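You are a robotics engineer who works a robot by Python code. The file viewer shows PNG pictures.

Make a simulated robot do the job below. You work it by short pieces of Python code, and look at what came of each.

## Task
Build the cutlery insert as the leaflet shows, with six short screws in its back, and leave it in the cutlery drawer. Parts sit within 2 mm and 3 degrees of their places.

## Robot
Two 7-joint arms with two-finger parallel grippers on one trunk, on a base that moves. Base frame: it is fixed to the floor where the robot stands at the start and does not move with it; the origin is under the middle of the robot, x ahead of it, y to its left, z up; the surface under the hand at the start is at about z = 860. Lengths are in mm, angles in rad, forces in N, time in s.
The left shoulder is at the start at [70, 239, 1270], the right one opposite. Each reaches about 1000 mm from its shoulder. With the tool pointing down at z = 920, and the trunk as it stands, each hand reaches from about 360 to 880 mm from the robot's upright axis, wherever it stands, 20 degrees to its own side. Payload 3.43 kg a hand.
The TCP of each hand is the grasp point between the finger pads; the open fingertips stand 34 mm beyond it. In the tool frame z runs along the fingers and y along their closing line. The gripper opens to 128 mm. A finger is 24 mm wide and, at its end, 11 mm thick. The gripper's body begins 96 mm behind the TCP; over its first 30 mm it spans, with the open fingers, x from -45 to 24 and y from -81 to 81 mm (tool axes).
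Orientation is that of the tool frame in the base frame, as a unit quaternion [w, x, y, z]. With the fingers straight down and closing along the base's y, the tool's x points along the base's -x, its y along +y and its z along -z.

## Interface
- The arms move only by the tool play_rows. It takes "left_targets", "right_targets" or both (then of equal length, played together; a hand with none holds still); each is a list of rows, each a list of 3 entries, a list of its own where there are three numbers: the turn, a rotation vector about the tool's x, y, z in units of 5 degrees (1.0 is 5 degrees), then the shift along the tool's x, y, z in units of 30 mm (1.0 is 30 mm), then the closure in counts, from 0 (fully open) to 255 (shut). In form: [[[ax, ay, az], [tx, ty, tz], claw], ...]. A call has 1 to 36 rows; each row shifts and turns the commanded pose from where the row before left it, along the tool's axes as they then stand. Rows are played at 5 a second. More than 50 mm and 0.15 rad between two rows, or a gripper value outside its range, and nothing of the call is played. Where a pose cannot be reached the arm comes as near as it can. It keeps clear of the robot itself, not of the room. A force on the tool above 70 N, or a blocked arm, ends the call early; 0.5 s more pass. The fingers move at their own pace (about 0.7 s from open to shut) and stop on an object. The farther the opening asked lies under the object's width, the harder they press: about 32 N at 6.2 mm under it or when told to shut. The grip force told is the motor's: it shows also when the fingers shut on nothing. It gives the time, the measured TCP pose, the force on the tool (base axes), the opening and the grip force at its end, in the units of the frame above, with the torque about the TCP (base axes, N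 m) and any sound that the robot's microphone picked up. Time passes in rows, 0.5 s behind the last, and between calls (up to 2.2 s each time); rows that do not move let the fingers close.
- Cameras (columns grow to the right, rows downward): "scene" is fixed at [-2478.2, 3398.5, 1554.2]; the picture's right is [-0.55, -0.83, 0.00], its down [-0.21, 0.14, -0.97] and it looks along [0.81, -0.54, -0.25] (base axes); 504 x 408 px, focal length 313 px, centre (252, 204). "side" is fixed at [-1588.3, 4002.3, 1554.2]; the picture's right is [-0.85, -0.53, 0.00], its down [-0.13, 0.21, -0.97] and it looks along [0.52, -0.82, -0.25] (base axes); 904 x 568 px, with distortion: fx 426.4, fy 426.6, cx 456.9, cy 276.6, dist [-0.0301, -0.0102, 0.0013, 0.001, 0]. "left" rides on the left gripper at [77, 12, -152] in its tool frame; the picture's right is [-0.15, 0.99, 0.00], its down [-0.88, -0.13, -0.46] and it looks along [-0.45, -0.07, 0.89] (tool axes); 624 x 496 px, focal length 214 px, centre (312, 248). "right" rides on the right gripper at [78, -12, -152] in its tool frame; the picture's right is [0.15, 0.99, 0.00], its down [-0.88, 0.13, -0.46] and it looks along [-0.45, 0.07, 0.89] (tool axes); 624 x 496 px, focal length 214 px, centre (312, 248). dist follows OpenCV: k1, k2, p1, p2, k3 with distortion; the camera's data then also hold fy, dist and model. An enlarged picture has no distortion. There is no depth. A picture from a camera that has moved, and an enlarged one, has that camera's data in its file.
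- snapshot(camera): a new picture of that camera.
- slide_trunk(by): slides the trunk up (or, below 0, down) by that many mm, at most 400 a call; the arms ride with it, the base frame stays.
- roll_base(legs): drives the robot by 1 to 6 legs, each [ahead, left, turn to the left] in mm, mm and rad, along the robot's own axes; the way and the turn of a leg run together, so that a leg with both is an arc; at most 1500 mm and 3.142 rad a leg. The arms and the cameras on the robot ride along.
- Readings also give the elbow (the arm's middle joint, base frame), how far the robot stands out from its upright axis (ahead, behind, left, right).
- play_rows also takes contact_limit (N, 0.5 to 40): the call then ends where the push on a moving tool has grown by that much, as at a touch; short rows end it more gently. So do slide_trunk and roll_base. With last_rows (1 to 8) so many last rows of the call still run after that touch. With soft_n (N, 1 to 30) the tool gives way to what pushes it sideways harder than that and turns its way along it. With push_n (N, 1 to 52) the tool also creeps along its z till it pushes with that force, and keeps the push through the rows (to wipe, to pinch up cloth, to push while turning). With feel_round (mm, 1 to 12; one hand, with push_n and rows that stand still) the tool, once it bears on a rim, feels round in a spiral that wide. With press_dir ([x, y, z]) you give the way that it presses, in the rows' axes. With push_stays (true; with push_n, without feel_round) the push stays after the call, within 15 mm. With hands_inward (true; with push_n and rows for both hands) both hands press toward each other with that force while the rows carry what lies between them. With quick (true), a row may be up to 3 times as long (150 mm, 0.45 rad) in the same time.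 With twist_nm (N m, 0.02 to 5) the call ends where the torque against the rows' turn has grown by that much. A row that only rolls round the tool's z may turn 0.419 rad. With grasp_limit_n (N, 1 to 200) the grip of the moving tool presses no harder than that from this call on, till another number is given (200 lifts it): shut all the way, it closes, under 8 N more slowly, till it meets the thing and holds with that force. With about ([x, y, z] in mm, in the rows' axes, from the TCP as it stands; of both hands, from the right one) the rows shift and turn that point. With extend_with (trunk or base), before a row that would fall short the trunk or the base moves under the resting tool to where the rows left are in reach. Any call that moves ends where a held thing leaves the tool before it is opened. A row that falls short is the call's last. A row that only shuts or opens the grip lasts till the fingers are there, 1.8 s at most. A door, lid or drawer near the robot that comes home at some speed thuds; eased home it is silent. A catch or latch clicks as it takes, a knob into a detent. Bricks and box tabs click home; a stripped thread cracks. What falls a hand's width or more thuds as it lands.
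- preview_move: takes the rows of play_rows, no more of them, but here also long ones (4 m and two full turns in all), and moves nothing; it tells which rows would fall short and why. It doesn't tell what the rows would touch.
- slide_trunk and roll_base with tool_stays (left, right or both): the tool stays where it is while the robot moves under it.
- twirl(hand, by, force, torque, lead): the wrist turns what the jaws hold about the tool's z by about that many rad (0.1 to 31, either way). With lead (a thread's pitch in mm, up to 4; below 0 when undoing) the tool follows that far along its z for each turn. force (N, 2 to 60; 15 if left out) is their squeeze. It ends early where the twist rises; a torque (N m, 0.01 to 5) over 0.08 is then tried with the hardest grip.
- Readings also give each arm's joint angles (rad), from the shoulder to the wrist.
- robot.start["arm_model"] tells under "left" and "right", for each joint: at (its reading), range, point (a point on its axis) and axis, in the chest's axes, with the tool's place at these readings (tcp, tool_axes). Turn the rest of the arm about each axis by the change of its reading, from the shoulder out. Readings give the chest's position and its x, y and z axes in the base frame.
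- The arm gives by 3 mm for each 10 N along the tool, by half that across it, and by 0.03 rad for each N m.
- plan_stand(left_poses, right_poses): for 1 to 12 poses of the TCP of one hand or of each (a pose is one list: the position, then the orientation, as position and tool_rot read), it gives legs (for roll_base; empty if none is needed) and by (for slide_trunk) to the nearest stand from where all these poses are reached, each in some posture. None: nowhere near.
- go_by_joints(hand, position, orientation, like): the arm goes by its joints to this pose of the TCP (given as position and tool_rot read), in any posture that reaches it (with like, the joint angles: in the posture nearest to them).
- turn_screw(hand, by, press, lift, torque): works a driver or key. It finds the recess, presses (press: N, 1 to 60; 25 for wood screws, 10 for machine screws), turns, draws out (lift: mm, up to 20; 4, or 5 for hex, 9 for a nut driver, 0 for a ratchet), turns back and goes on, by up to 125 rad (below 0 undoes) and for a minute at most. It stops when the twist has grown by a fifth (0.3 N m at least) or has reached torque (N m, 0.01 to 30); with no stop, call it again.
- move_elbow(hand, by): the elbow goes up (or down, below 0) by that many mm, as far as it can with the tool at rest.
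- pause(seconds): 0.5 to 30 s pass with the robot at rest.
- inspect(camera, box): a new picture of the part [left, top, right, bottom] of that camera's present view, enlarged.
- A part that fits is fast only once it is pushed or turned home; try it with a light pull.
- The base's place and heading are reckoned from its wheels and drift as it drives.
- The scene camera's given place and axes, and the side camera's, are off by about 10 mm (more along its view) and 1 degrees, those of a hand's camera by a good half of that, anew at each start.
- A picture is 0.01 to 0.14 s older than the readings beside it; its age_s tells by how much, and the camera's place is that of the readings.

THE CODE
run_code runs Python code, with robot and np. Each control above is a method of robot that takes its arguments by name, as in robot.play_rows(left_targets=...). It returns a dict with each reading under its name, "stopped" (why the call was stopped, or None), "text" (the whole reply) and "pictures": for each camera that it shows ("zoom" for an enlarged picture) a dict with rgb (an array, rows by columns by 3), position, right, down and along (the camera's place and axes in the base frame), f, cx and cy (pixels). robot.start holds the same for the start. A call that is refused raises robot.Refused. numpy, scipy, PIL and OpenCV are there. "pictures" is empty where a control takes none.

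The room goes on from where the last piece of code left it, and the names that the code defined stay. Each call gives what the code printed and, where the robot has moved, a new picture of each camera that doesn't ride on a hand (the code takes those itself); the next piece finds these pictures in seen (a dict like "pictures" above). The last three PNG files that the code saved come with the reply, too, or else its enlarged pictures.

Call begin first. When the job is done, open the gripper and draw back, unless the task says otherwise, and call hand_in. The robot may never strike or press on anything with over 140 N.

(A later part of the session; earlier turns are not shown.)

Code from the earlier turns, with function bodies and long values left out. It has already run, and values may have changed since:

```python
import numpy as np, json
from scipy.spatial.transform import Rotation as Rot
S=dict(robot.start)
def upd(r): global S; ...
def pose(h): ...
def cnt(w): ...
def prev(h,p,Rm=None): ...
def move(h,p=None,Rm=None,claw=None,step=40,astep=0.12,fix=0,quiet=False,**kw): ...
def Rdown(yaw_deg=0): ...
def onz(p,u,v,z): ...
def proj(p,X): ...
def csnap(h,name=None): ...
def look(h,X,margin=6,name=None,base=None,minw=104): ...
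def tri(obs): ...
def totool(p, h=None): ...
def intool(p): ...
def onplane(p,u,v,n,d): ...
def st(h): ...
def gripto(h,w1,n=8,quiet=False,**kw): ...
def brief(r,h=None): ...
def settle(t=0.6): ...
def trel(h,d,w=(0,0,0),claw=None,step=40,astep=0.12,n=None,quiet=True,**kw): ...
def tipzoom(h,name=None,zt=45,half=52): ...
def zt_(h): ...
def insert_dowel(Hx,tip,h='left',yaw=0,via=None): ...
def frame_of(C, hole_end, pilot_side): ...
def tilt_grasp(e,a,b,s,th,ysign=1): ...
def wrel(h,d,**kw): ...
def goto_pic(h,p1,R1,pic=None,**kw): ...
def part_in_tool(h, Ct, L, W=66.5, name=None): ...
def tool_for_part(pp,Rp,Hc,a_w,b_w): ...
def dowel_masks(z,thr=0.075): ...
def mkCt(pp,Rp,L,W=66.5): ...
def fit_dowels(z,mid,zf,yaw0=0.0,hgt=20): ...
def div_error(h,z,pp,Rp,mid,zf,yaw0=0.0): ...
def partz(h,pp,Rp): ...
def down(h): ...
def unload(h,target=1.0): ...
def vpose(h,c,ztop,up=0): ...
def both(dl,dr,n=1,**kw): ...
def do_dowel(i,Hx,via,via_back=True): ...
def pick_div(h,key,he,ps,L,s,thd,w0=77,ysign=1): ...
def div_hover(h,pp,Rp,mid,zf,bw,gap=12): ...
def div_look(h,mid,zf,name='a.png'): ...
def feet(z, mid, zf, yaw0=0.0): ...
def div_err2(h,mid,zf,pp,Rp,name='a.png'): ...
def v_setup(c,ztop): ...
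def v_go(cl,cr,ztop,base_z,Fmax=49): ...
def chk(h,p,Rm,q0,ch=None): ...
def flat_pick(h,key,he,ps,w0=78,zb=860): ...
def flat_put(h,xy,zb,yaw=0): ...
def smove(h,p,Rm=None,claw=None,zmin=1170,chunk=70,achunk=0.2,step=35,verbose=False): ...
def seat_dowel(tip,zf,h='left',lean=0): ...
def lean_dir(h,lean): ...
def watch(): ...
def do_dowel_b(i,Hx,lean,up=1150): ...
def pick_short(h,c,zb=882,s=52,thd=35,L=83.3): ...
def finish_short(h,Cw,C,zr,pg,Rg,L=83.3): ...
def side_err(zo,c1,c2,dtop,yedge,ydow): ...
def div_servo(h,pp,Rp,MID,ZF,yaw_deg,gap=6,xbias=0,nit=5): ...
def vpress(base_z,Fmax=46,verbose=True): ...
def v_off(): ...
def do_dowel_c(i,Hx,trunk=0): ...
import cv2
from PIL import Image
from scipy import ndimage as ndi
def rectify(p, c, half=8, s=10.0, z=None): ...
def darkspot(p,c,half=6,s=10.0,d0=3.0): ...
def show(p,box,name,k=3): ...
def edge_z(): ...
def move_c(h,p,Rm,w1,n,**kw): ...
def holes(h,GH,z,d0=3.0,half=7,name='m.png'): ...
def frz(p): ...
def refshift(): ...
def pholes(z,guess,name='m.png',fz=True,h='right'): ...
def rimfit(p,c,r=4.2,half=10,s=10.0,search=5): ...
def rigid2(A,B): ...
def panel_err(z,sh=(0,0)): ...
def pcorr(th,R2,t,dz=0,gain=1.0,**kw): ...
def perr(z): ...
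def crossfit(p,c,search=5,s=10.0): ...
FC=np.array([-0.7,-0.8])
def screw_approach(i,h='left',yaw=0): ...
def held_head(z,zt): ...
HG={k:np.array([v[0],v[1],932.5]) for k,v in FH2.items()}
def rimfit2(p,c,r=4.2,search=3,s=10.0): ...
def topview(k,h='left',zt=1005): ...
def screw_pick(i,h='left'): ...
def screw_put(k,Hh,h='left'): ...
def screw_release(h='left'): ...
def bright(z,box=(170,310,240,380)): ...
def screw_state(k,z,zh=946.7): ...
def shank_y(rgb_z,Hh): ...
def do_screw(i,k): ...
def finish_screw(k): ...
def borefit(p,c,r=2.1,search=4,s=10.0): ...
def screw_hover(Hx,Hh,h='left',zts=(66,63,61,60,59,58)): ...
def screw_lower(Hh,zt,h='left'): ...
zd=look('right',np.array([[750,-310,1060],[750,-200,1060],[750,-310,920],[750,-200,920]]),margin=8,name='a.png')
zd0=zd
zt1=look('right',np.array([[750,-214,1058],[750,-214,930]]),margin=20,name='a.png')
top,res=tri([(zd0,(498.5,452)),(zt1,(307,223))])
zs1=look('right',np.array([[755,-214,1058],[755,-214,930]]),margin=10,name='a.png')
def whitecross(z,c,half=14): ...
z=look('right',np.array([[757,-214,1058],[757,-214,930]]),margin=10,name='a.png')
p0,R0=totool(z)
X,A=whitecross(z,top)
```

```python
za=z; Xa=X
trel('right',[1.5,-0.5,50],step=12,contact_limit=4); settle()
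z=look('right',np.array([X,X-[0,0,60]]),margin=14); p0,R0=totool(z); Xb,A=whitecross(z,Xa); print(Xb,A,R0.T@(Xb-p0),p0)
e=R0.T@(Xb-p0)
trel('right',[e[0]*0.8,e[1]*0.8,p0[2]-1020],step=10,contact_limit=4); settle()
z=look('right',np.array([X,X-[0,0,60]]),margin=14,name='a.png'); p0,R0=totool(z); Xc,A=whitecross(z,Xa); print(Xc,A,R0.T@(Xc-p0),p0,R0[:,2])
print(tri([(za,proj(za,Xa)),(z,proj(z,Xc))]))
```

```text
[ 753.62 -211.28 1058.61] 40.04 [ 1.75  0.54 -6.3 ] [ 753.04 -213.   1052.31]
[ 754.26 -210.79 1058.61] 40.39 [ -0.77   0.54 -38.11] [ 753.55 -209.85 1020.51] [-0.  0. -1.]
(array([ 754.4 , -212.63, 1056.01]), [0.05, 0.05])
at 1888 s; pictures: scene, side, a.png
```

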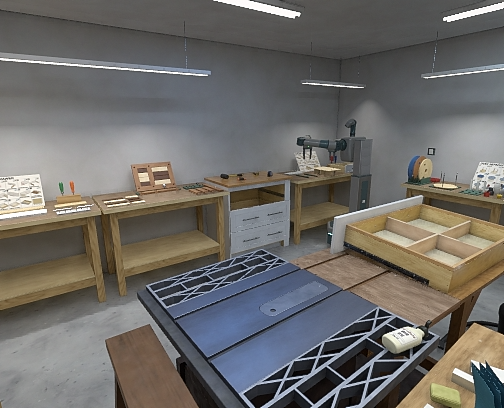

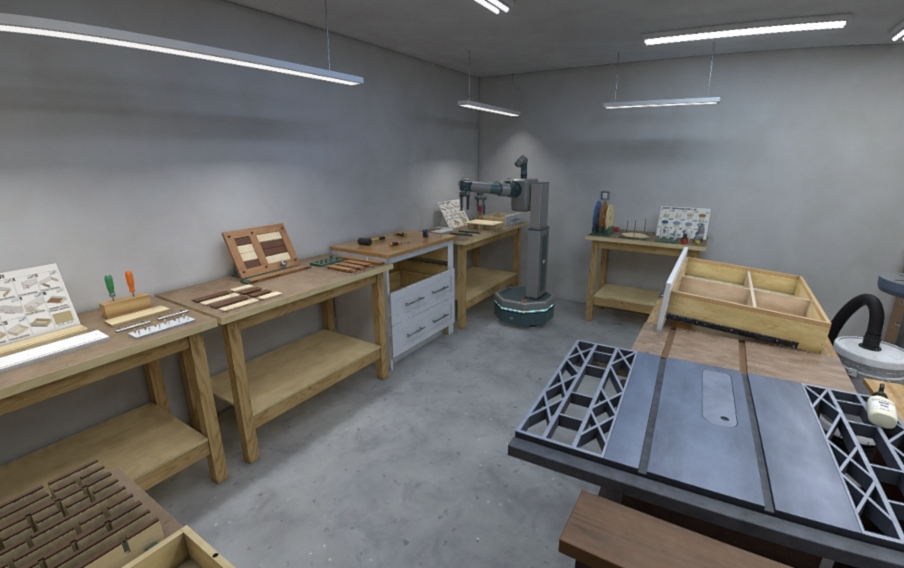

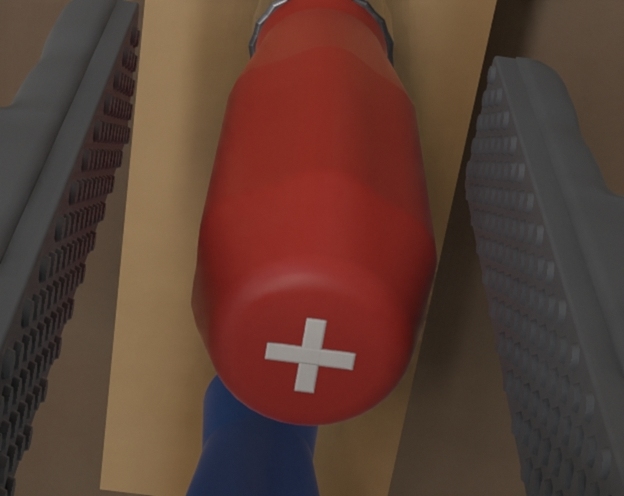

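```python
trel('right',[-0.7,0.4,0]); settle()
z=look('right',np.array([X,X-[0,0,60]]),margin=14); p0,R0=totool(z); Xc,A=whitecross(z,Xa); print(R0.T@(Xc-p0))
gripto('right',28,8,quiet=True); gripto('right',0,3,grasp_limit_n=200); settle(); brief(S,'right')
z=look('right',np.array([X,X-[0,0,60]]),margin=14); p0,R0=totool(z); Xc,A=whitecross(z,Xa); DTOP=R0.T@(Xc-p0); print(DTOP)
DPICK=pose('right'); DPICKpic=(p0,R0)
r=wrel('right',[0,0,75],step=5,contact_limit=8,quiet=False); settle(); print(S['right_mean force'])
z=tipzoom('right','a.png',zt=130); pr=csnap('right','r.png')
```

```text
[ -0.26   0.47 -38.31]
t=1892.8 stop=None
 right p=[755.2, -211.6, 1020.2] z=[-0.007, 0.007, -1.0] y=[1.0, -0.003, -0.007] F=[-0.8, 0.4, 0.1] T=[0.05, 0.0, 0.02] w=26.9 g=26.3
 extra {'left_mean force': [-0.07, 0.05, -0.01], 'right_mean force': [-0.01, 0.35, 0.24]}
t=1893.4 stop=None
 right p=[755.2, -211.6, 1020.2] z=[-0.007, 0.007, -1.0] y=[1.0, -0.003, -0.007] F=[1.1, 1.9, 0.1] T=[0.07, -0.01, 0.0] w=26.9 g=26.8
 extra {'left_mean force': [0.21, -0.16, -0.24], 'right_mean force': [-0.15, 0.4, 0.33]}
[ -0.36  -1.26 -37.63]
t=1897.2 stop=None
 right p=[754.2, -211.6, 1094.1] z=[-0.006, 0.006, -1.0] y=[1.0, -0.003, -0.006] F=[0.1, 0.0, -0.4] T=[-0.01, -0.05, 0.01] w=26.9 g=25.7
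[-0.21, 0.1, -1.05]
at 1898 s; pictures: scene, side, a.png, r.png
```

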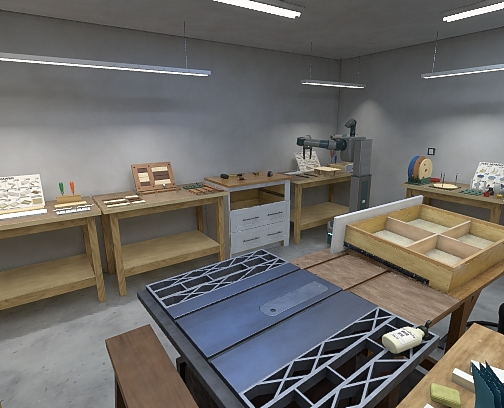

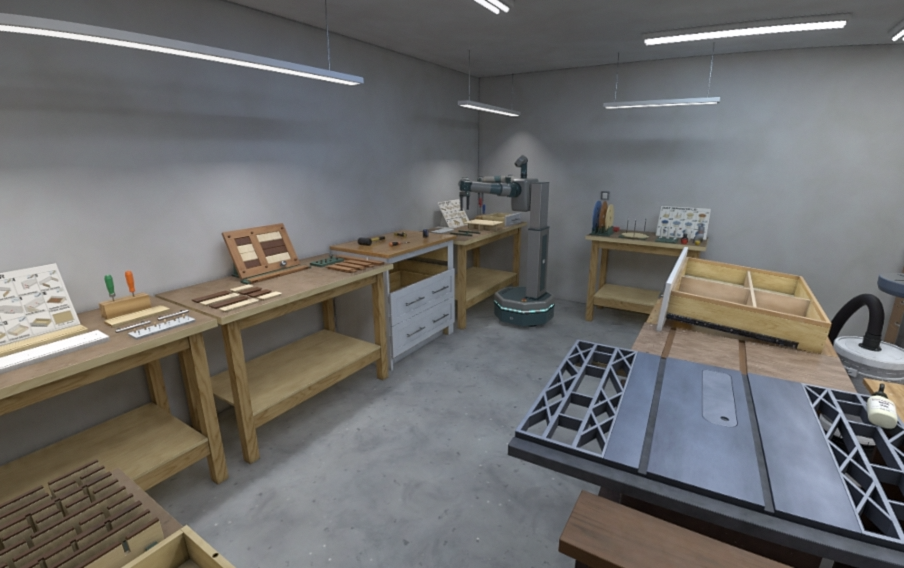

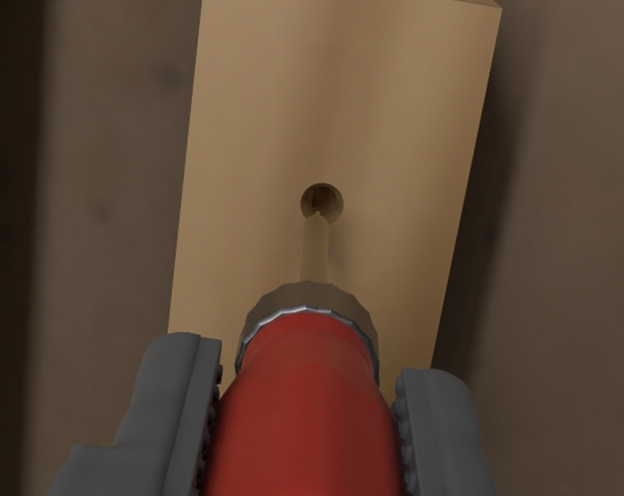

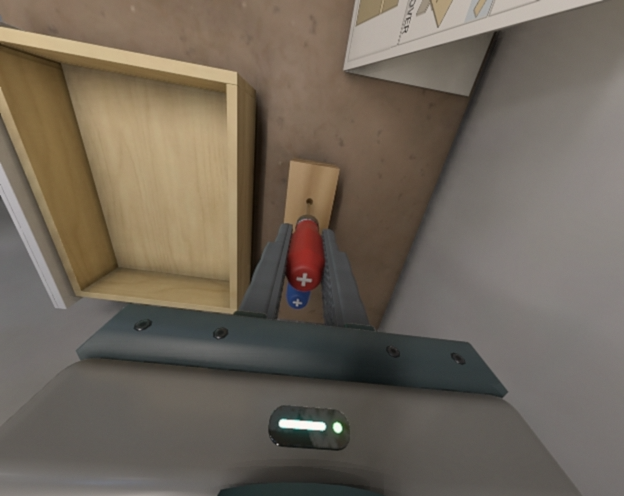

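```python
DRET=z
wrel('right',[0,0,70],step=20)
smove('right',[640,-60,1170],Rdown(-90),zmin=1250)
smove('right',[520,150,1150],Rdown(-90),zmin=1250); st('right')
print(prev('left',[560,370,1010],Rdown(-40)))
Rv=Rdown(0)
move('left',[580,370,1020],Rv,claw=cnt(128),quiet=True); settle(); st('left')
tip0=pose('right')[0]+pose('right')[1]@[0,0,155.]
zl=look('left',[tip0],10,name='a.png'); zr=tipzoom('right','b.png',zt=130); pl=csnap('left','l.png')
print(proj(zl,tip0),zl['position'])
```

```text
q [1.887, 0.475, -1.674, 1.957, -1.292, 1.51, -0.124] elbow [442.3, -178.8, 1405.3] out [587.0, 299.0, 649.0, 473.0]
every row is in reach
  q [1.578, 0.599, -1.639, 1.847, 1.562, -1.501, 1.255] elbow [440.6, 681.8, 1285.4] out [635.0, 299.0, 523.0, 473.0]
[240.35 248.41] [ 508.48  380.33 1171.71]
at 1909 s; pictures: scene, side, a.png, b.png, l.png
```

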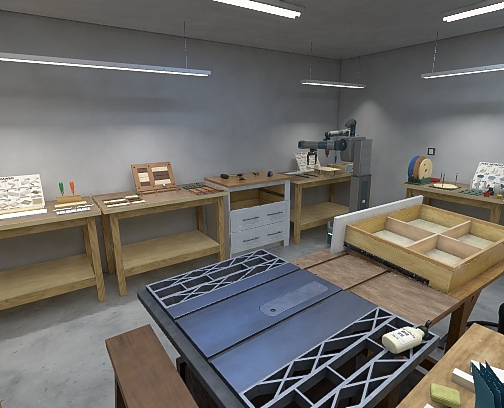

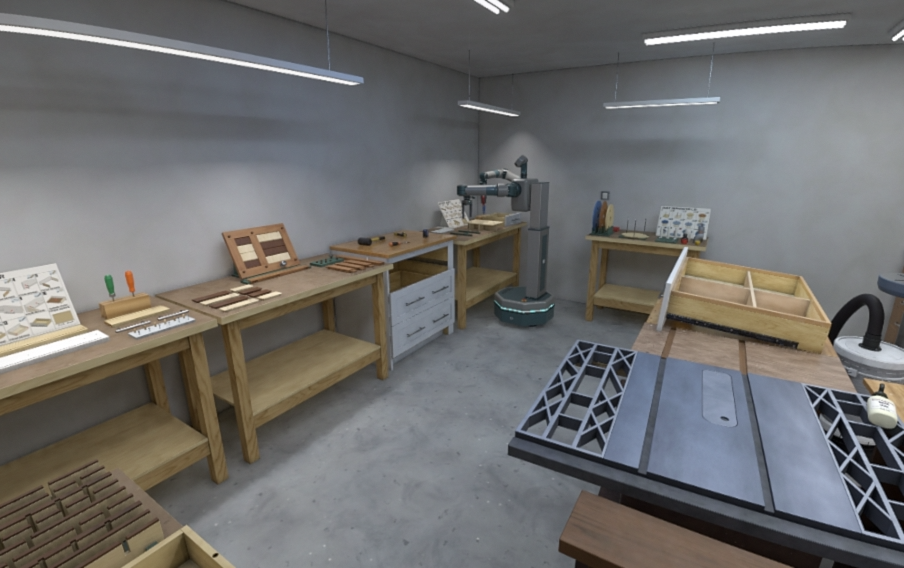

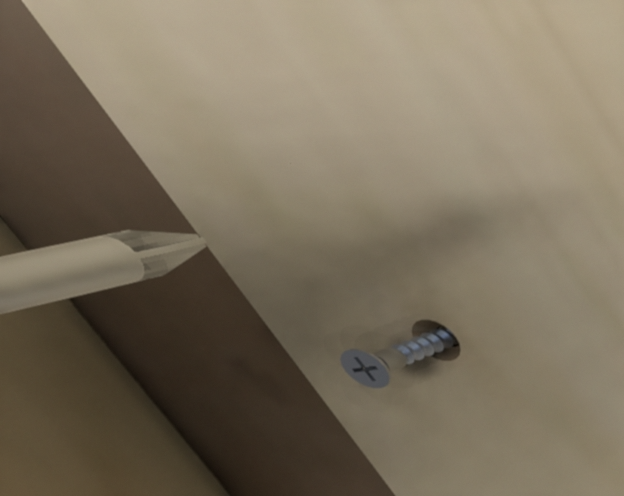

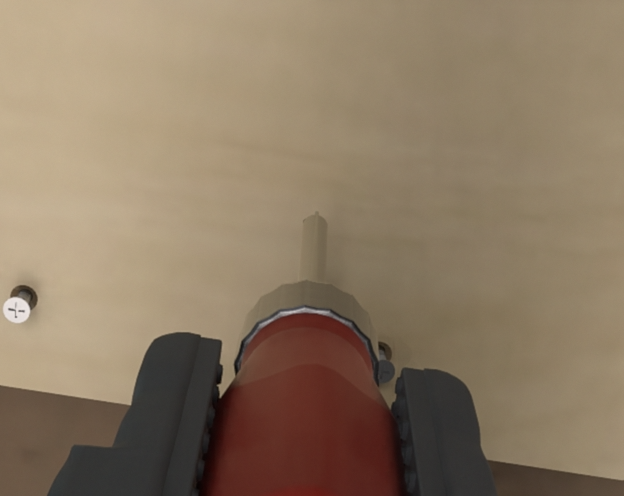

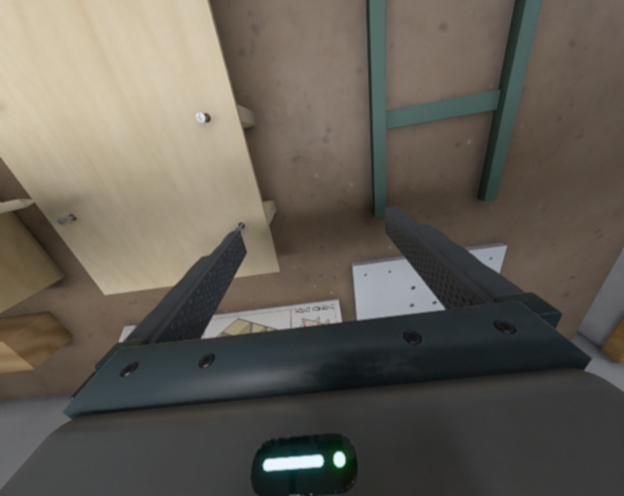

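```python
obs=[]
p0,R0=totool(zr); obs.append((zl,p0,R0))
ims=[zl['rgb']]
for yaw in (-180,0):
    move('right',[520,150,1150],Rdown(-90),quiet=True)
    move('right',[520,150,1150],Rdown(yaw),quiet=True,fix=1); settle()
    zl=look('left',[tip0],10); p0,R0=totool(csnap('right')); obs.append((zl,p0,R0)); ims.append(zl['rgb']); print(S['right_joint angles'],p0,proj(zl,p0+R0@[0,0,148]))
move('right',[520,150,1150],Rdown(-90),quiet=True)
Image.fromarray(np.vstack([im[190:310,60:330] for im in ims])).resize((810,1080),Image.BICUBIC).save('a.png')
```

```text
[1.998, 0.459, -1.822, 1.957, -1.234, 1.382, 1.417] [ 519.43  148.81 1151.3 ] [187.55 271.42]
[1.775, 0.48, -1.539, 1.963, -1.358, 1.62, -1.656] [ 519.8   149.42 1149.85] [202.43 270.02]
at 1926 s; pictures: scene, side, a.png
```

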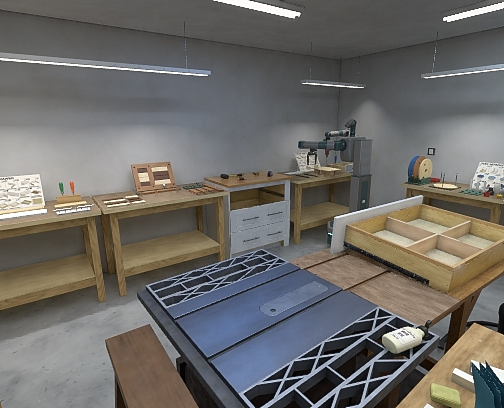

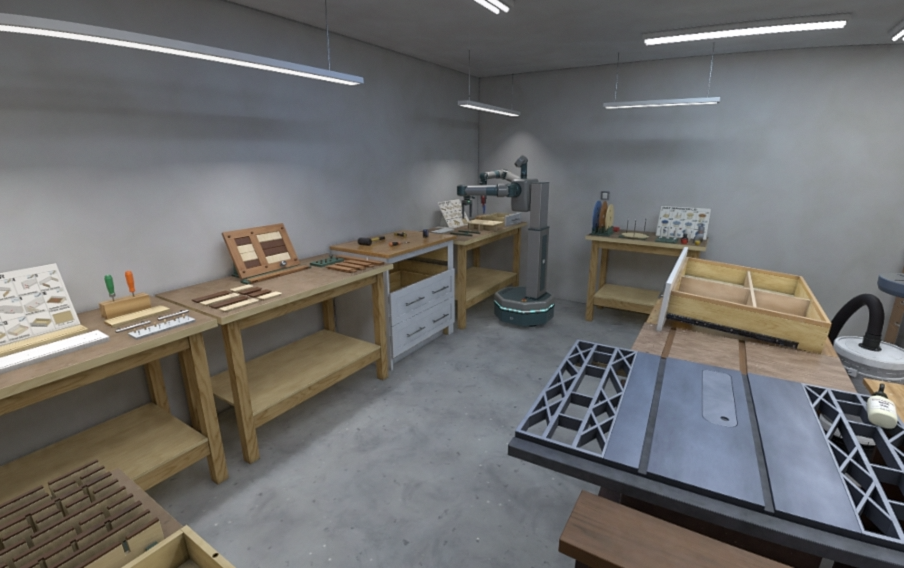

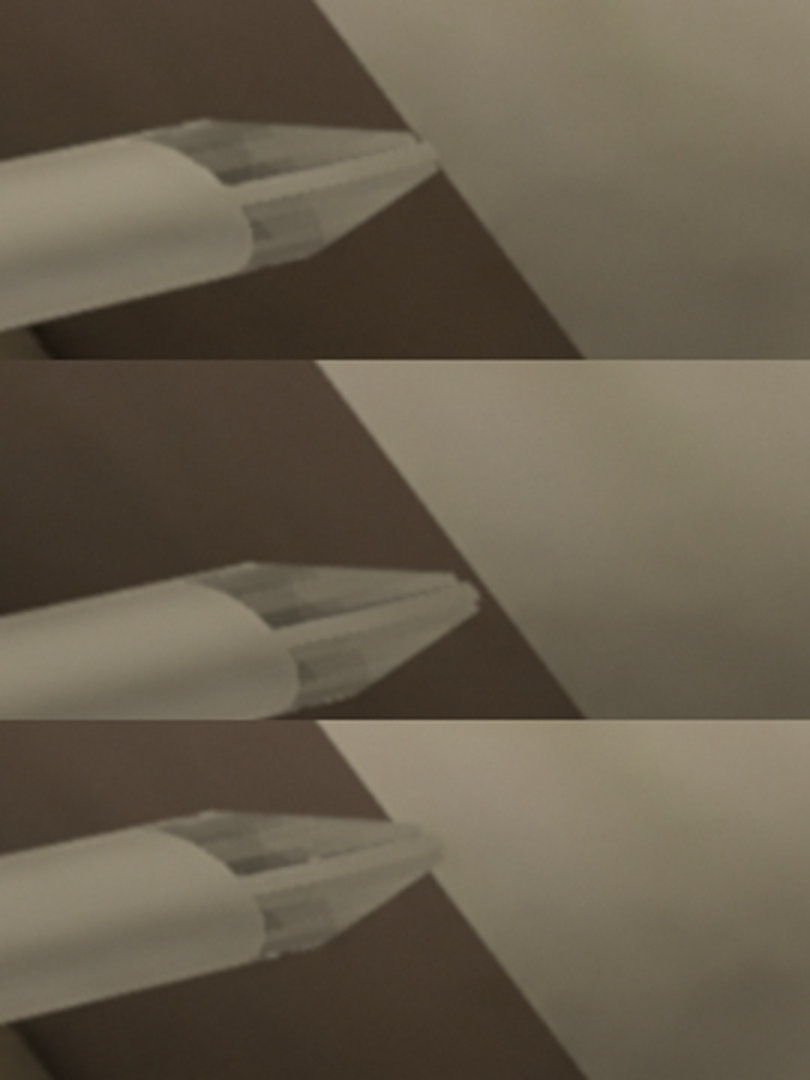

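```python
from scipy.optimize import least_squares
uvs=[(204.3,241),(217.3,268.3),(206.7,231.7)]
def f(v):
    return np.concatenate([(proj(zl,p0+R0@v[:3]+[v[3],0,0])-uv) for (zl,p0,R0),uv in zip(obs,uvs)])
o=least_squares(f,[0,0,150,0]); print(o.x,o.fun)
Tz=intool(zr)
for zt in (140,145,150): print(zt,onplane(Tz,315,228,np.array([0,0,1.]),zt),onplane(Tz,317,212,np.array([0,0,1.]),zt))
print(proj(Tz,o.x[:3]))
```

```text
[  2.73   0.85 151.17  -1.63] [-1.69 -4.95 -2.12  5.23  3.93 -0.18]
140 [  2.11  -0.09 140.  ] [  5.99  -0.16 140.  ]
145 [  0.73   0.06 145.  ] [  4.67  -0.01 145.  ]
150 [ -0.66   0.21 150.  ] [  3.34   0.14 150.  ]
[319.54 213.6 ]
at 1926 s; pictures: none, as the robot has not moved
```

```python
TIP=np.array([2.8,0.1,151.])
def Rdrv(yaw):  # orientation with the driver's own axis upright
    ax=TIP-np.array([-0.4,-1.2,-38]); ax/=np.linalg.norm(ax)
    w=np.cross(ax,[0,0,1.]); return Rdown(yaw)@Rot.from_rotvec(w*0.5).as_matrix()
def tipw(pic=None):
    p0,R0=totool(pic) if pic else pose('right'); return p0+R0@TIP
def drv_go(X,h_above,yaw,**kw):
    Rm=Rdrv(yaw); return move('right',np.array([X[0],X[1],X[2]+h_above])-Rm@TIP,Rm,quiet=True,**kw)
k='R1'; HX=np.r_[HG[k][:2],946.]
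move('left',[600,460,1010],Rdown(0),claw=cnt(60),quiet=True)
move('left',[685,450,1000],Rdown(0),quiet=True)
drv_go(HX,50,-150); drv_go(HX,28,-150,fix=1); settle(); st('right')
zr=tipzoom('right','b.png',zt=150); p0,R0=totool(zr)
Xh,q,a=crossfit(zr,HX,7); print(Xh,q,R0.T@(Xh-p0)-TIP)
zl=look('left',[HX+[0,0,10]],10,name='a.png'); print(crossfit(zl,HX,7))
```

```text
q [1.84, 0.243, -1.758, 1.508, -1.304, 1.473, 0.703] elbow [475.5, -84.5, 1389.2] out [739.0, 299.0, 537.0, 384.0]
[625.43 224.37 946.  ] 0.73 [ 0.81 -5.87 28.86]
(array([624.83, 222.67, 946.  ]), 0.9, np.float64(0.0))
at 1933 s; pictures: scene, side, b.png, a.png
```

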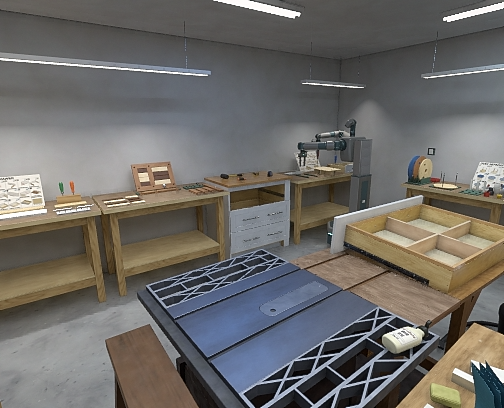

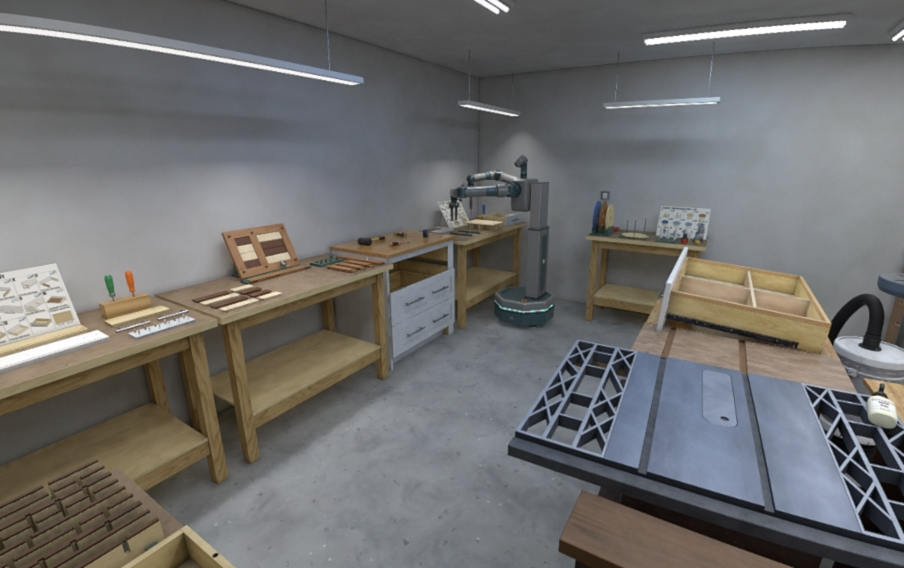

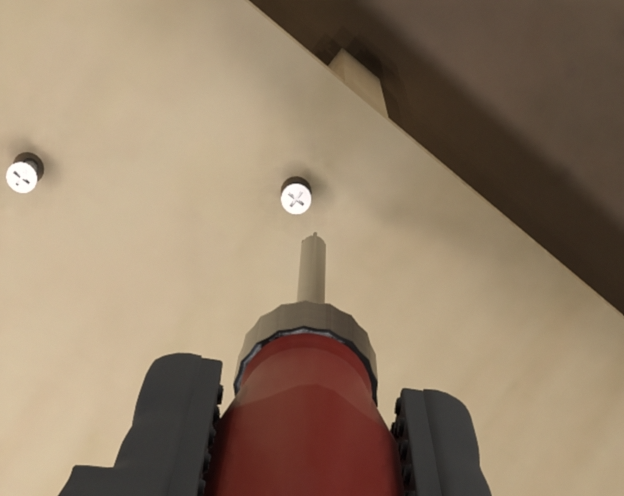

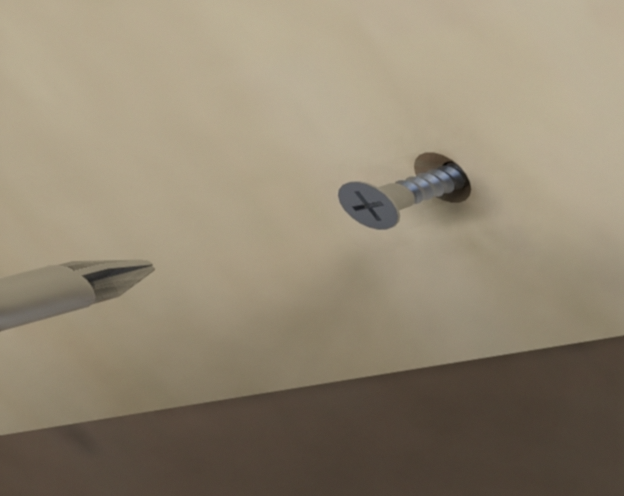

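```python
def headfit(z,c,search=5):
    # head disc: grey or white against wood
    im,X,_=rectify(z,c,search+5,10); f=im.astype(float); sat=ndi.gaussian_filter((f[...,0]-f[...,2])/(f.mean(2)+5),1.0)
    m=np.clip((0.14-sat)/0.08,0,1).astype('f4'); a=np.arange(-45,46)/10; U,V=np.meshgrid(a,a); r=np.hypot(U,V)
    K=((r<3.7)&(r>2.4)).astype('f4'); K/=K.sum(); K2=((r>3.9)&(r<4.5)).astype('f4'); K2/=K2.sum()
    sc=cv2.filter2D(m,-1,K-K2); b=50; sub=sc[b:-b,b:-b]; i,j=np.unravel_index(np.argmax(sub),sub.shape)
    return X[i+b,j+b],round(float(sub[i,j]),2)
def drv_aim(HX,hs=(24,20,18,17,16,15)):
    for it,hh in enumerate(hs):
        zr=tipzoom('right','b.png',zt=150); p0,R0=totool(zr)
        Xh,q=headfit(zr,HX,8 if it==0 else 3.5); X2,q2,a=crossfit(zr,Xh,1.5); e=R0.T@(Xh-p0)-TIP-[0,0,hh]
        print('  head',Xh,q,'cross',(X2-Xh)[:2],q2,'e',e); assert q>0.4
        HX=Xh
        if (it>0 and np.abs(e[:2]).max()<0.55) or it==len(hs)-1: break
        trel('right',[e[0]*0.75,e[1]*0.75,max(e[2],0.5)],step=4); settle()
    return Xh,e+[0,0,hh]
Xh,e=drv_aim(Xh)
trel('right',[e[0]*0.5,e[1]*0.5,e[2]-6],step=3,contact_limit=2.5); settle()
zl=look('left',[HX+[0,0,0]],10,name='a.png'); zr=tipzoom('right','b.png',zt=150)
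Xl,q,a=crossfit(zl,HX,7); print(Xl,proj(zl,Xl),proj(zl,Xl+[0,0,6]))
```

```text
head [625.63 224.57 946.  ] 0.84 cross [-0.2 -0.2] 0.73 e [ 1.08 -5.94  4.86]
  head [626.23 225.77 946.  ] 0.89 cross [-0.2 -0.3] 0.68 e [1.8  0.19 2.8 ]
  head [626.03 225.27 946.  ] 0.88 cross [-0.3 -0.2] 0.74 e [-0.53 -0.54  3.3 ]
[624.73 222.67 946.  ] [301.44 226.4 ] [262.03 237.07]
at 1938 s; pictures: scene, side, a.png, b.png
```

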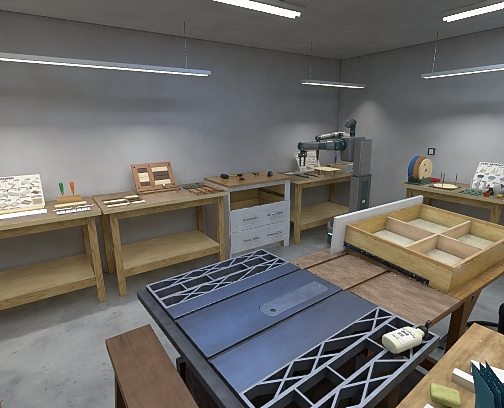

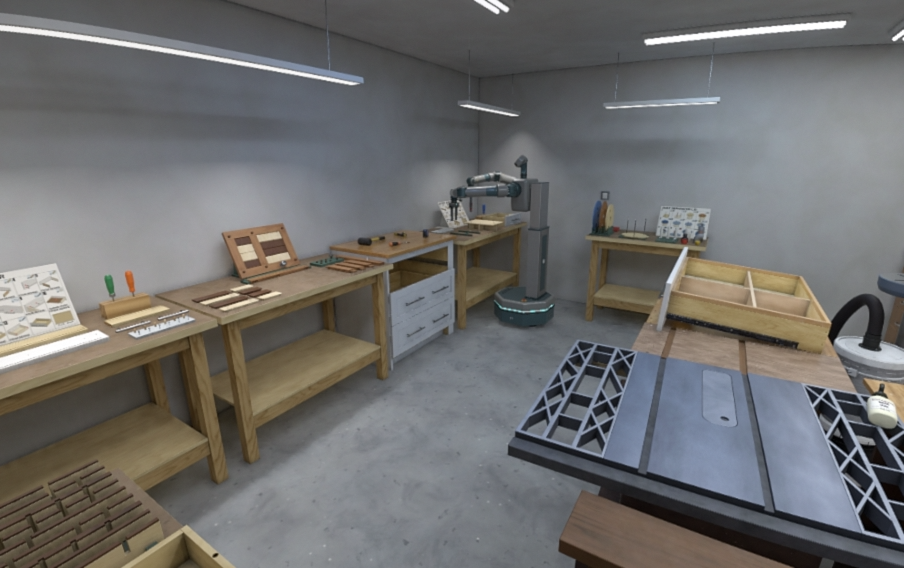

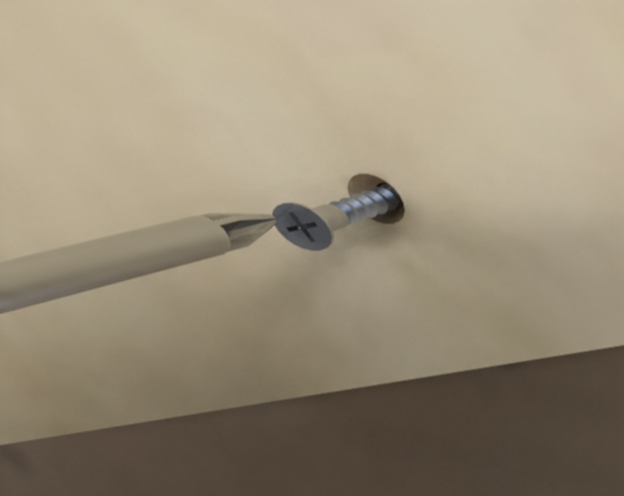

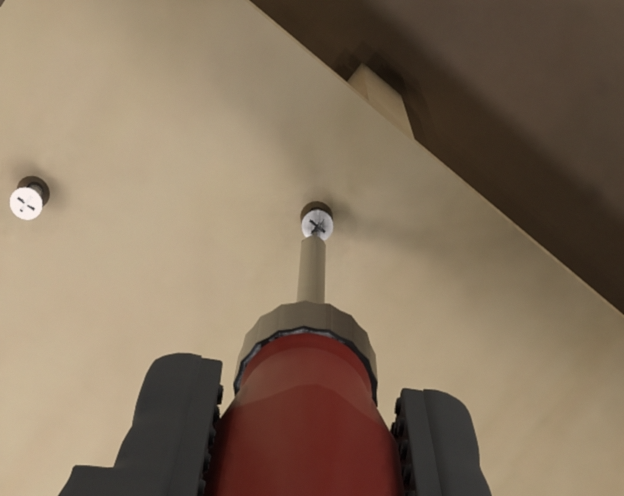

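```python
def tip_offset(zl,uv_head,uv_tip,zr,Xh_r,zh=946.):
    Hl=onz(zl,*uv_head,zh); p0,R0=totool(zr); 
    def f(d):
        yt=(R0.T@(Xh_r+d-p0))
        Tz=intool(zr); ur=proj(Tz,yt); ut=proj(Tz,TIP); ax=proj(Tz,TIP+[5,0,0])-ut; ax/=np.linalg.norm(ax)
        return np.r_[proj(zl,Hl+d)-uv_tip, 2*np.cross(np.r_[ax,0],np.r_[ur-ut,0])[2]]
    o=least_squares(f,[0,0,5.]); return o.x,R0.T@(Xh_r+o.x-p0)
Xr=onz(zr,317,226,946.)
d,tp=tip_offset(zl,(301.4,226.4),(277,219),zr,Xr); print(d,tp,Xr)
```

```text
[-1.81 -1.17  1.49] [  1.39   0.2  154.41] [626.07 225.05 946.  ]
at 1938 s; pictures: none, as the robot has not moved
```

```python
TIP=np.array([1.4,0.2,154.4])
wrel('right',[0,0,6]); wrel('right',[1.8,1.2,-2]); settle()
zl=look('left',[HX+[0,0,0]],10,name='a.png'); zr=tipzoom('right','b.png',zt=150)
Xl,q,a=crossfit(zl,HX,7); print(Xl,proj(zl,Xl),proj(zl,Xl+[0,0,5]))
p0,R0=totool(zr); Xh,q=headfit(zr,Xr,3); print(Xh,q,R0.T@(Xh-p0)-TIP)
```

```text
[624.83 222.57 946.  ] [301.5  227.18] [268.82 236.04]
[626.57 225.05 946.  ] 0.71 [-0.2  -0.51  5.85]
at 1940 s; pictures: scene, side, a.png, b.png
```

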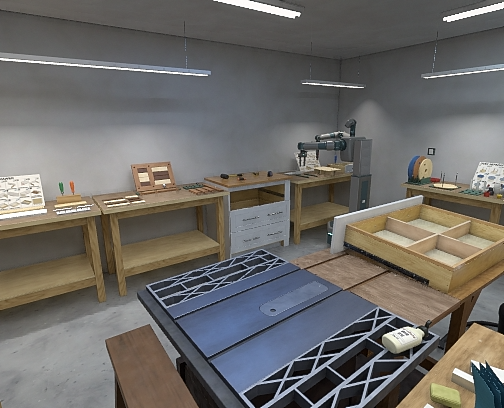

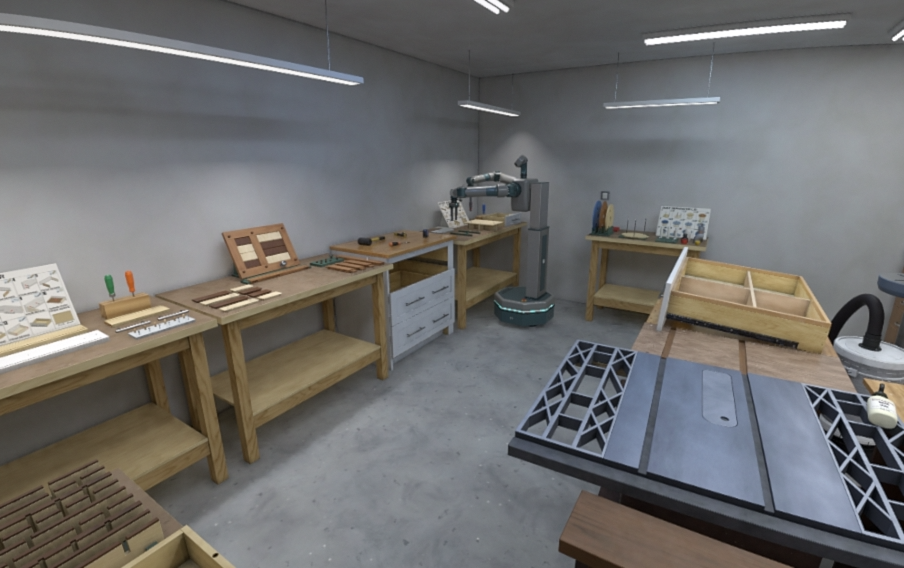

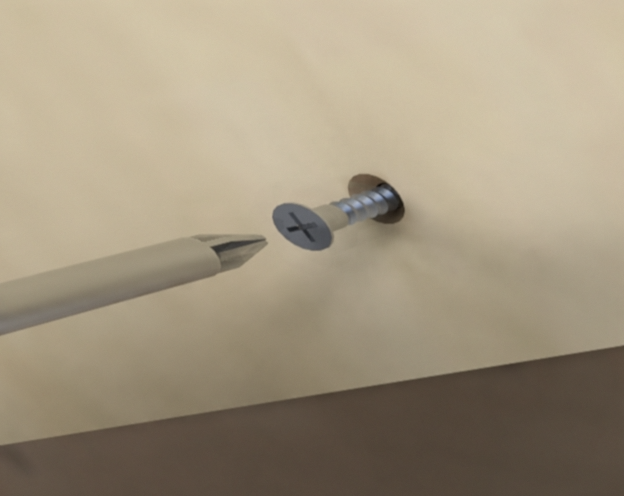

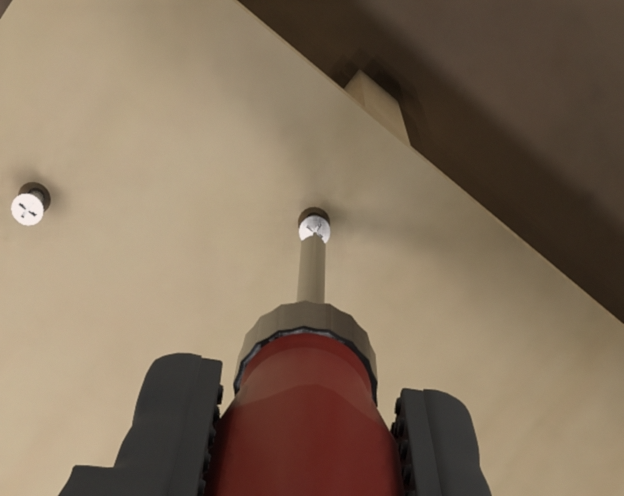

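```python
print(tipw())
r=upd(robot.turn_screw(hand='right',by=15,press=25,lift=0)); print(r['text'][:1800]); print(tipw())
zl=look('left',[HX+[0,0,0]],10,name='a.png'); zr=tipzoom('right','b.png',zt=150)
```

```text
[627.56 225.59 952.5 ]
t: 1976.7
left_position: [684.8, 449.8, 999.0]
left_tool_rot: [0.001, -0.001, 1.0, -0.002]
left_force: [0.1, 0.1, -0.3]
left_wrist_torque: [0.05, 0.0, -0.05]
left_width: 60.1
left_gripper_force: 0.1
left_joint angles: [1.531, 0.616, -1.627, 1.491, 1.539, -1.484, 0.883]
left_elbow: [439.2, 688.5, 1265.4]
right_position: [626.0, 223.1, 1096.5]
right_tool_rot: [-0.017, 0.0, 1.0, -0.009]
right_force: [0.0, 0.2, -0.6]
right_wrist_torque: [0.02, -0.03, -0.02]
right_width: 26.7
right_gripper_force: 25.4
right_joint angles: [1.646, 0.239, -1.545, 1.492, -1.48, 1.644, -1.89]
right_elbow: [488.3, -82.2, 1318.4]
trunk travel left (down, up): [-764.0, 176.0]
robot x, y, heading: [-0.0, 230.2, -0.008]
stands out: [739.0, 299.0, 537.0, 375.0]
chest position: [5.7, 231.1, 1283.7]
chest axes: [[1.0, -0.0048, -0.0051], [0.0048, 1.0, -0.0008], [0.0051, 0.0008, 1.0]]
stops so far: 2
turned: 3.019
stopped: the bit has slid off the head
[619.35 220.52 942.26]
at 1977 s; pictures: scene, side, a.png, b.png
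```

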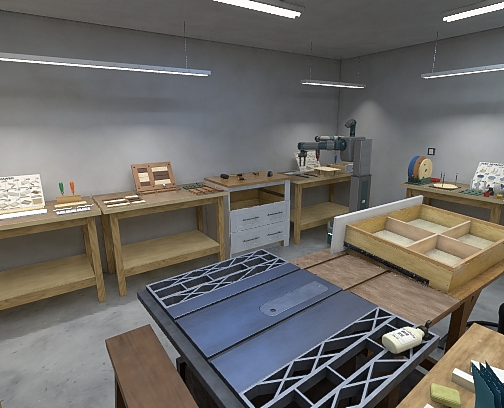

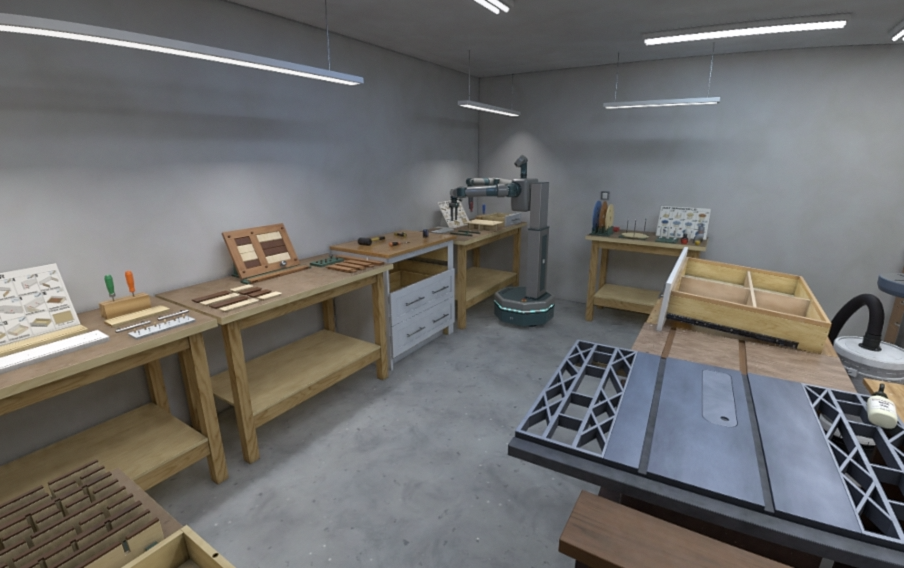

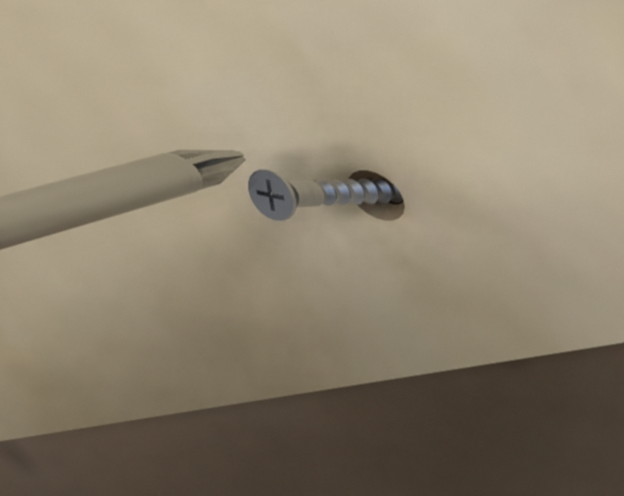

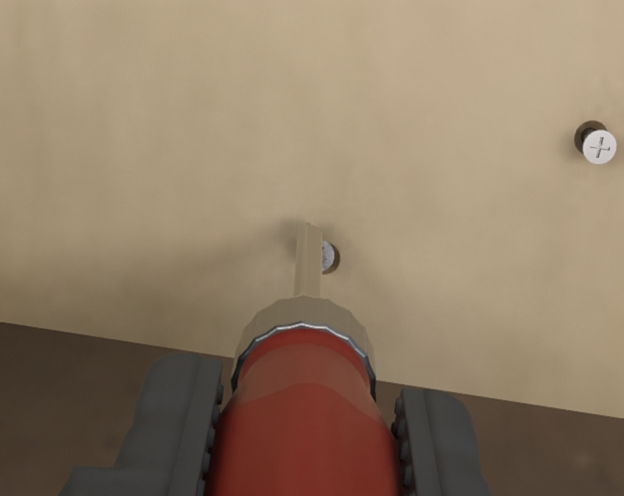

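```python
zl_a=zl
wrel('right',[-3,-1,3]); wrel('right',[0,0,45],step=8); settle()
zr=look('right',[HX],10,name='b.png'); zl=look('left',[HX],10,name='a.png')
print(zr['position'],zl['position'],pose('right')[1][:,2])
print(rimfit2(zr,np.r_[HX[:2],932.5],search=5),rimfit2(zl,np.r_[HX[:2],932.5],search=5))
```

```text
[ 539.51  212.41 1307.08] [ 607.92  459.56 1146.92] [-0.03 -0.02 -1.  ]
(array([624.32, 221.59, 932.5 ]), np.float64(0.8), np.float64(0.59)) (array([623.25, 221.97, 932.5 ]), np.float64(0.98), np.float64(0.72))
at 1980 s; pictures: scene, side, b.png, a.png
```

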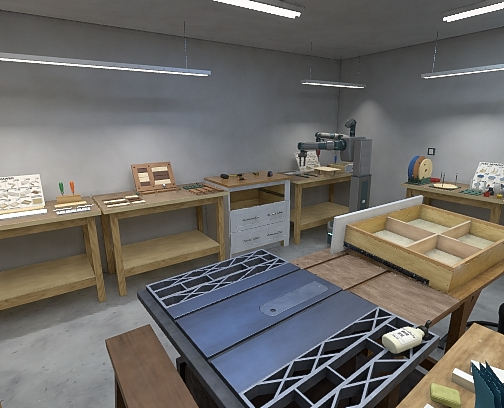

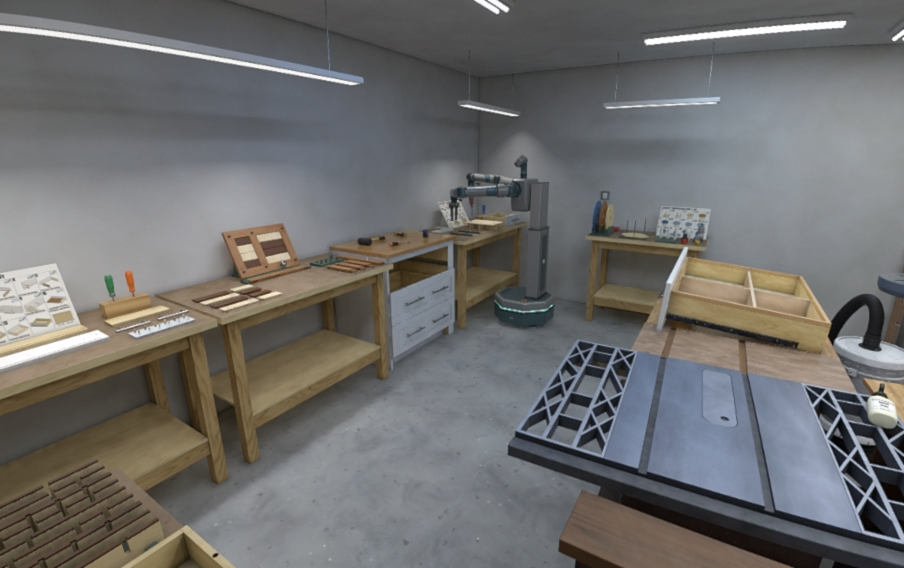

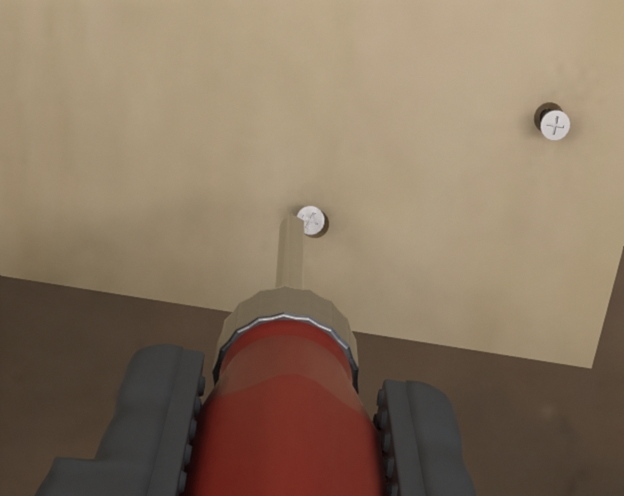

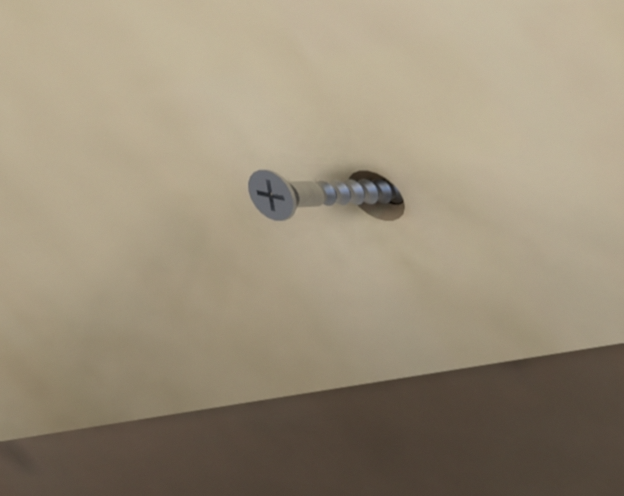

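```python
def relhead(views):
    # views: (pic, hole centre in that pic, head pixel)
    f=lambda d:np.concatenate([proj(p,H+d)-uv for p,H,uv in views])
    o=least_squares(f,[0,0,14.]); return o.x,o.fun
Hr=rimfit2(zr,np.r_[HX[:2],932.5],search=5)[0]; Hl=rimfit2(zl,np.r_[HX[:2],932.5],search=5)[0]
print(relhead([(zr,Hr,(310,220)),(zl,Hl,(271,195))]))
Image.fromarray(zl['rgb'][150:250,230:430]).resize((1000,500),Image.BICUBIC).save('a.png')
Tz=intool(zr); print(onplane(Tz,291,212,np.array([0,0,1.]),154.4), whitecross(intool(tipzoom('right',zt=-38)),np.array([0,0,-37.6])), DTOP)
```

```text
(array([-3.68, -1.88, 13.04]), array([-0.03,  0.1 , -0.  , -0.05]))
Traceback (most recent call last):
  File "code204", line 8, in <module>
    Tz=intool(zr); print(onplane(Tz,291,212,np.array([0,0,1.]),154.4), whitecross(intool(tipzoom('right',zt=-38)),np.array([0,0,-37.6])), DTOP)
                                                                       ~~~~~~~~~~^^^^^^^^^^^^^^^^^^^^^^^^^^^^^^^^^^^^^^^^^^^^^^^^^^^^^^^
  File "code192", line 5, in whitecross
    lab,n=ndi.label(m); k=np.argmax(ndi.sum(m,lab,range(1,n+1)))+1; m=lab==k
                          ~~~~~~~~~^^^^^^^^^^^^^^^^^^^^^^^^^^^^^
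ValueError: attempt to get argmax of an empty sequence
at 1980 s; pictures: a.png
```

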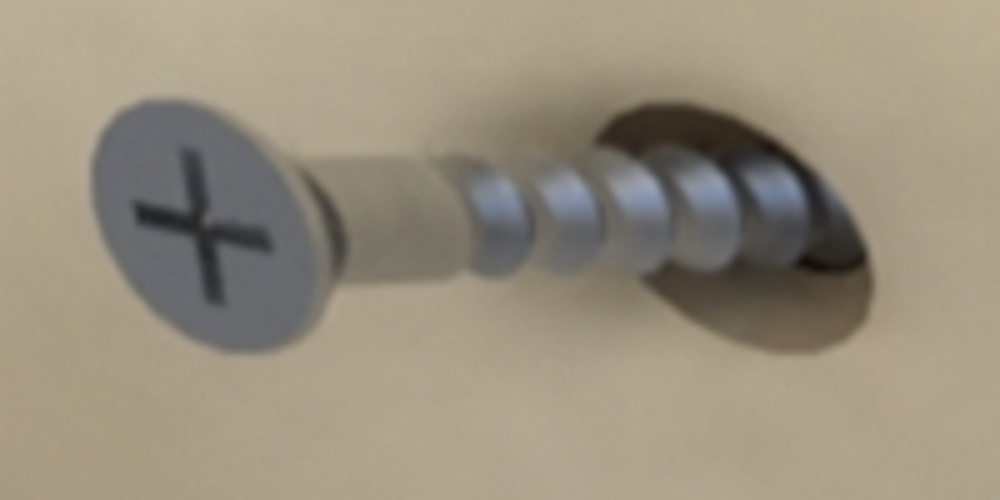

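```python
smove('right',[560,-30,1170],Rdown(-90),zmin=1250,achunk=0.5)
def grab_standing(k,yaw,h='left',zh=946.0,ZG=27.0,w=24):
    c=HG[k]; Rm=Rdown(yaw); p0=pose(h)[0]
    if p0[2]<1003: move(h,[p0[0],p0[1],1008],quiet=True)
    move(h,[c[0],c[1],1008],Rm,claw=cnt(w),quiet=True)
    move(h,[c[0],c[1],995],Rm,quiet=True,fix=1); settle()
    zt_h=ZG+zh-932.5
    for it in range(6):
        z=tipzoom(h,'a.png',zt=40); p0,R0=totool(z); X,q,vis=rimfit2(z,c,search=6 if it==0 else 2.5); c=X
        tz=zt_h+(3 if it==0 else 1 if it==1 else 0); e=R0.T@(X-p0)-np.r_[FC,tz]; print('  hole',X,q,vis,'e',e); assert q>0.5
        if it>0 and abs(e[0])<0.7 and abs(e[1])<0.5 and abs(e[2]+tz-zt_h)<1.5: break
        trel(h,[e[0]*0.8,e[1]*0.8,e[2]],step=6,contact_limit=3); settle()
    HG[k]=X
    Xh,qh,a=crossfit(z,np.r_[X[:2],zh],5); print('  head-hole',(Xh-X)[:2],qh,'in tool',R0.T@(Xh-p0))
    return z
move('left',[640,330,1010],Rdown(-30),claw=cnt(24),quiet=True)
z=grab_standing('R1',-63); st('left')
```

```text
hole [626.21 222.81 932.5 ] 0.99 0.79 e [ 4.7  -1.96 19.85]
  hole [624.9  223.73 932.5 ] 0.99 0.79 e [ 0.28 -0.38  1.85]
  hole [625.89 223.77 932.5 ] 0.99 0.8 e [-0.13  0.03  0.82]
  head-hole [-3.8 -1.5] 0.66 in tool [-0.47 -4.76 27.8 ]
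  q [1.47, 0.244, -1.611, 1.513, 1.466, -1.496, 0.176] elbow [492.5, 537.5, 1239.3] out [695.0, 299.0, 377.0, 607.0]
at 1996 s; pictures: scene, side, a.png
```

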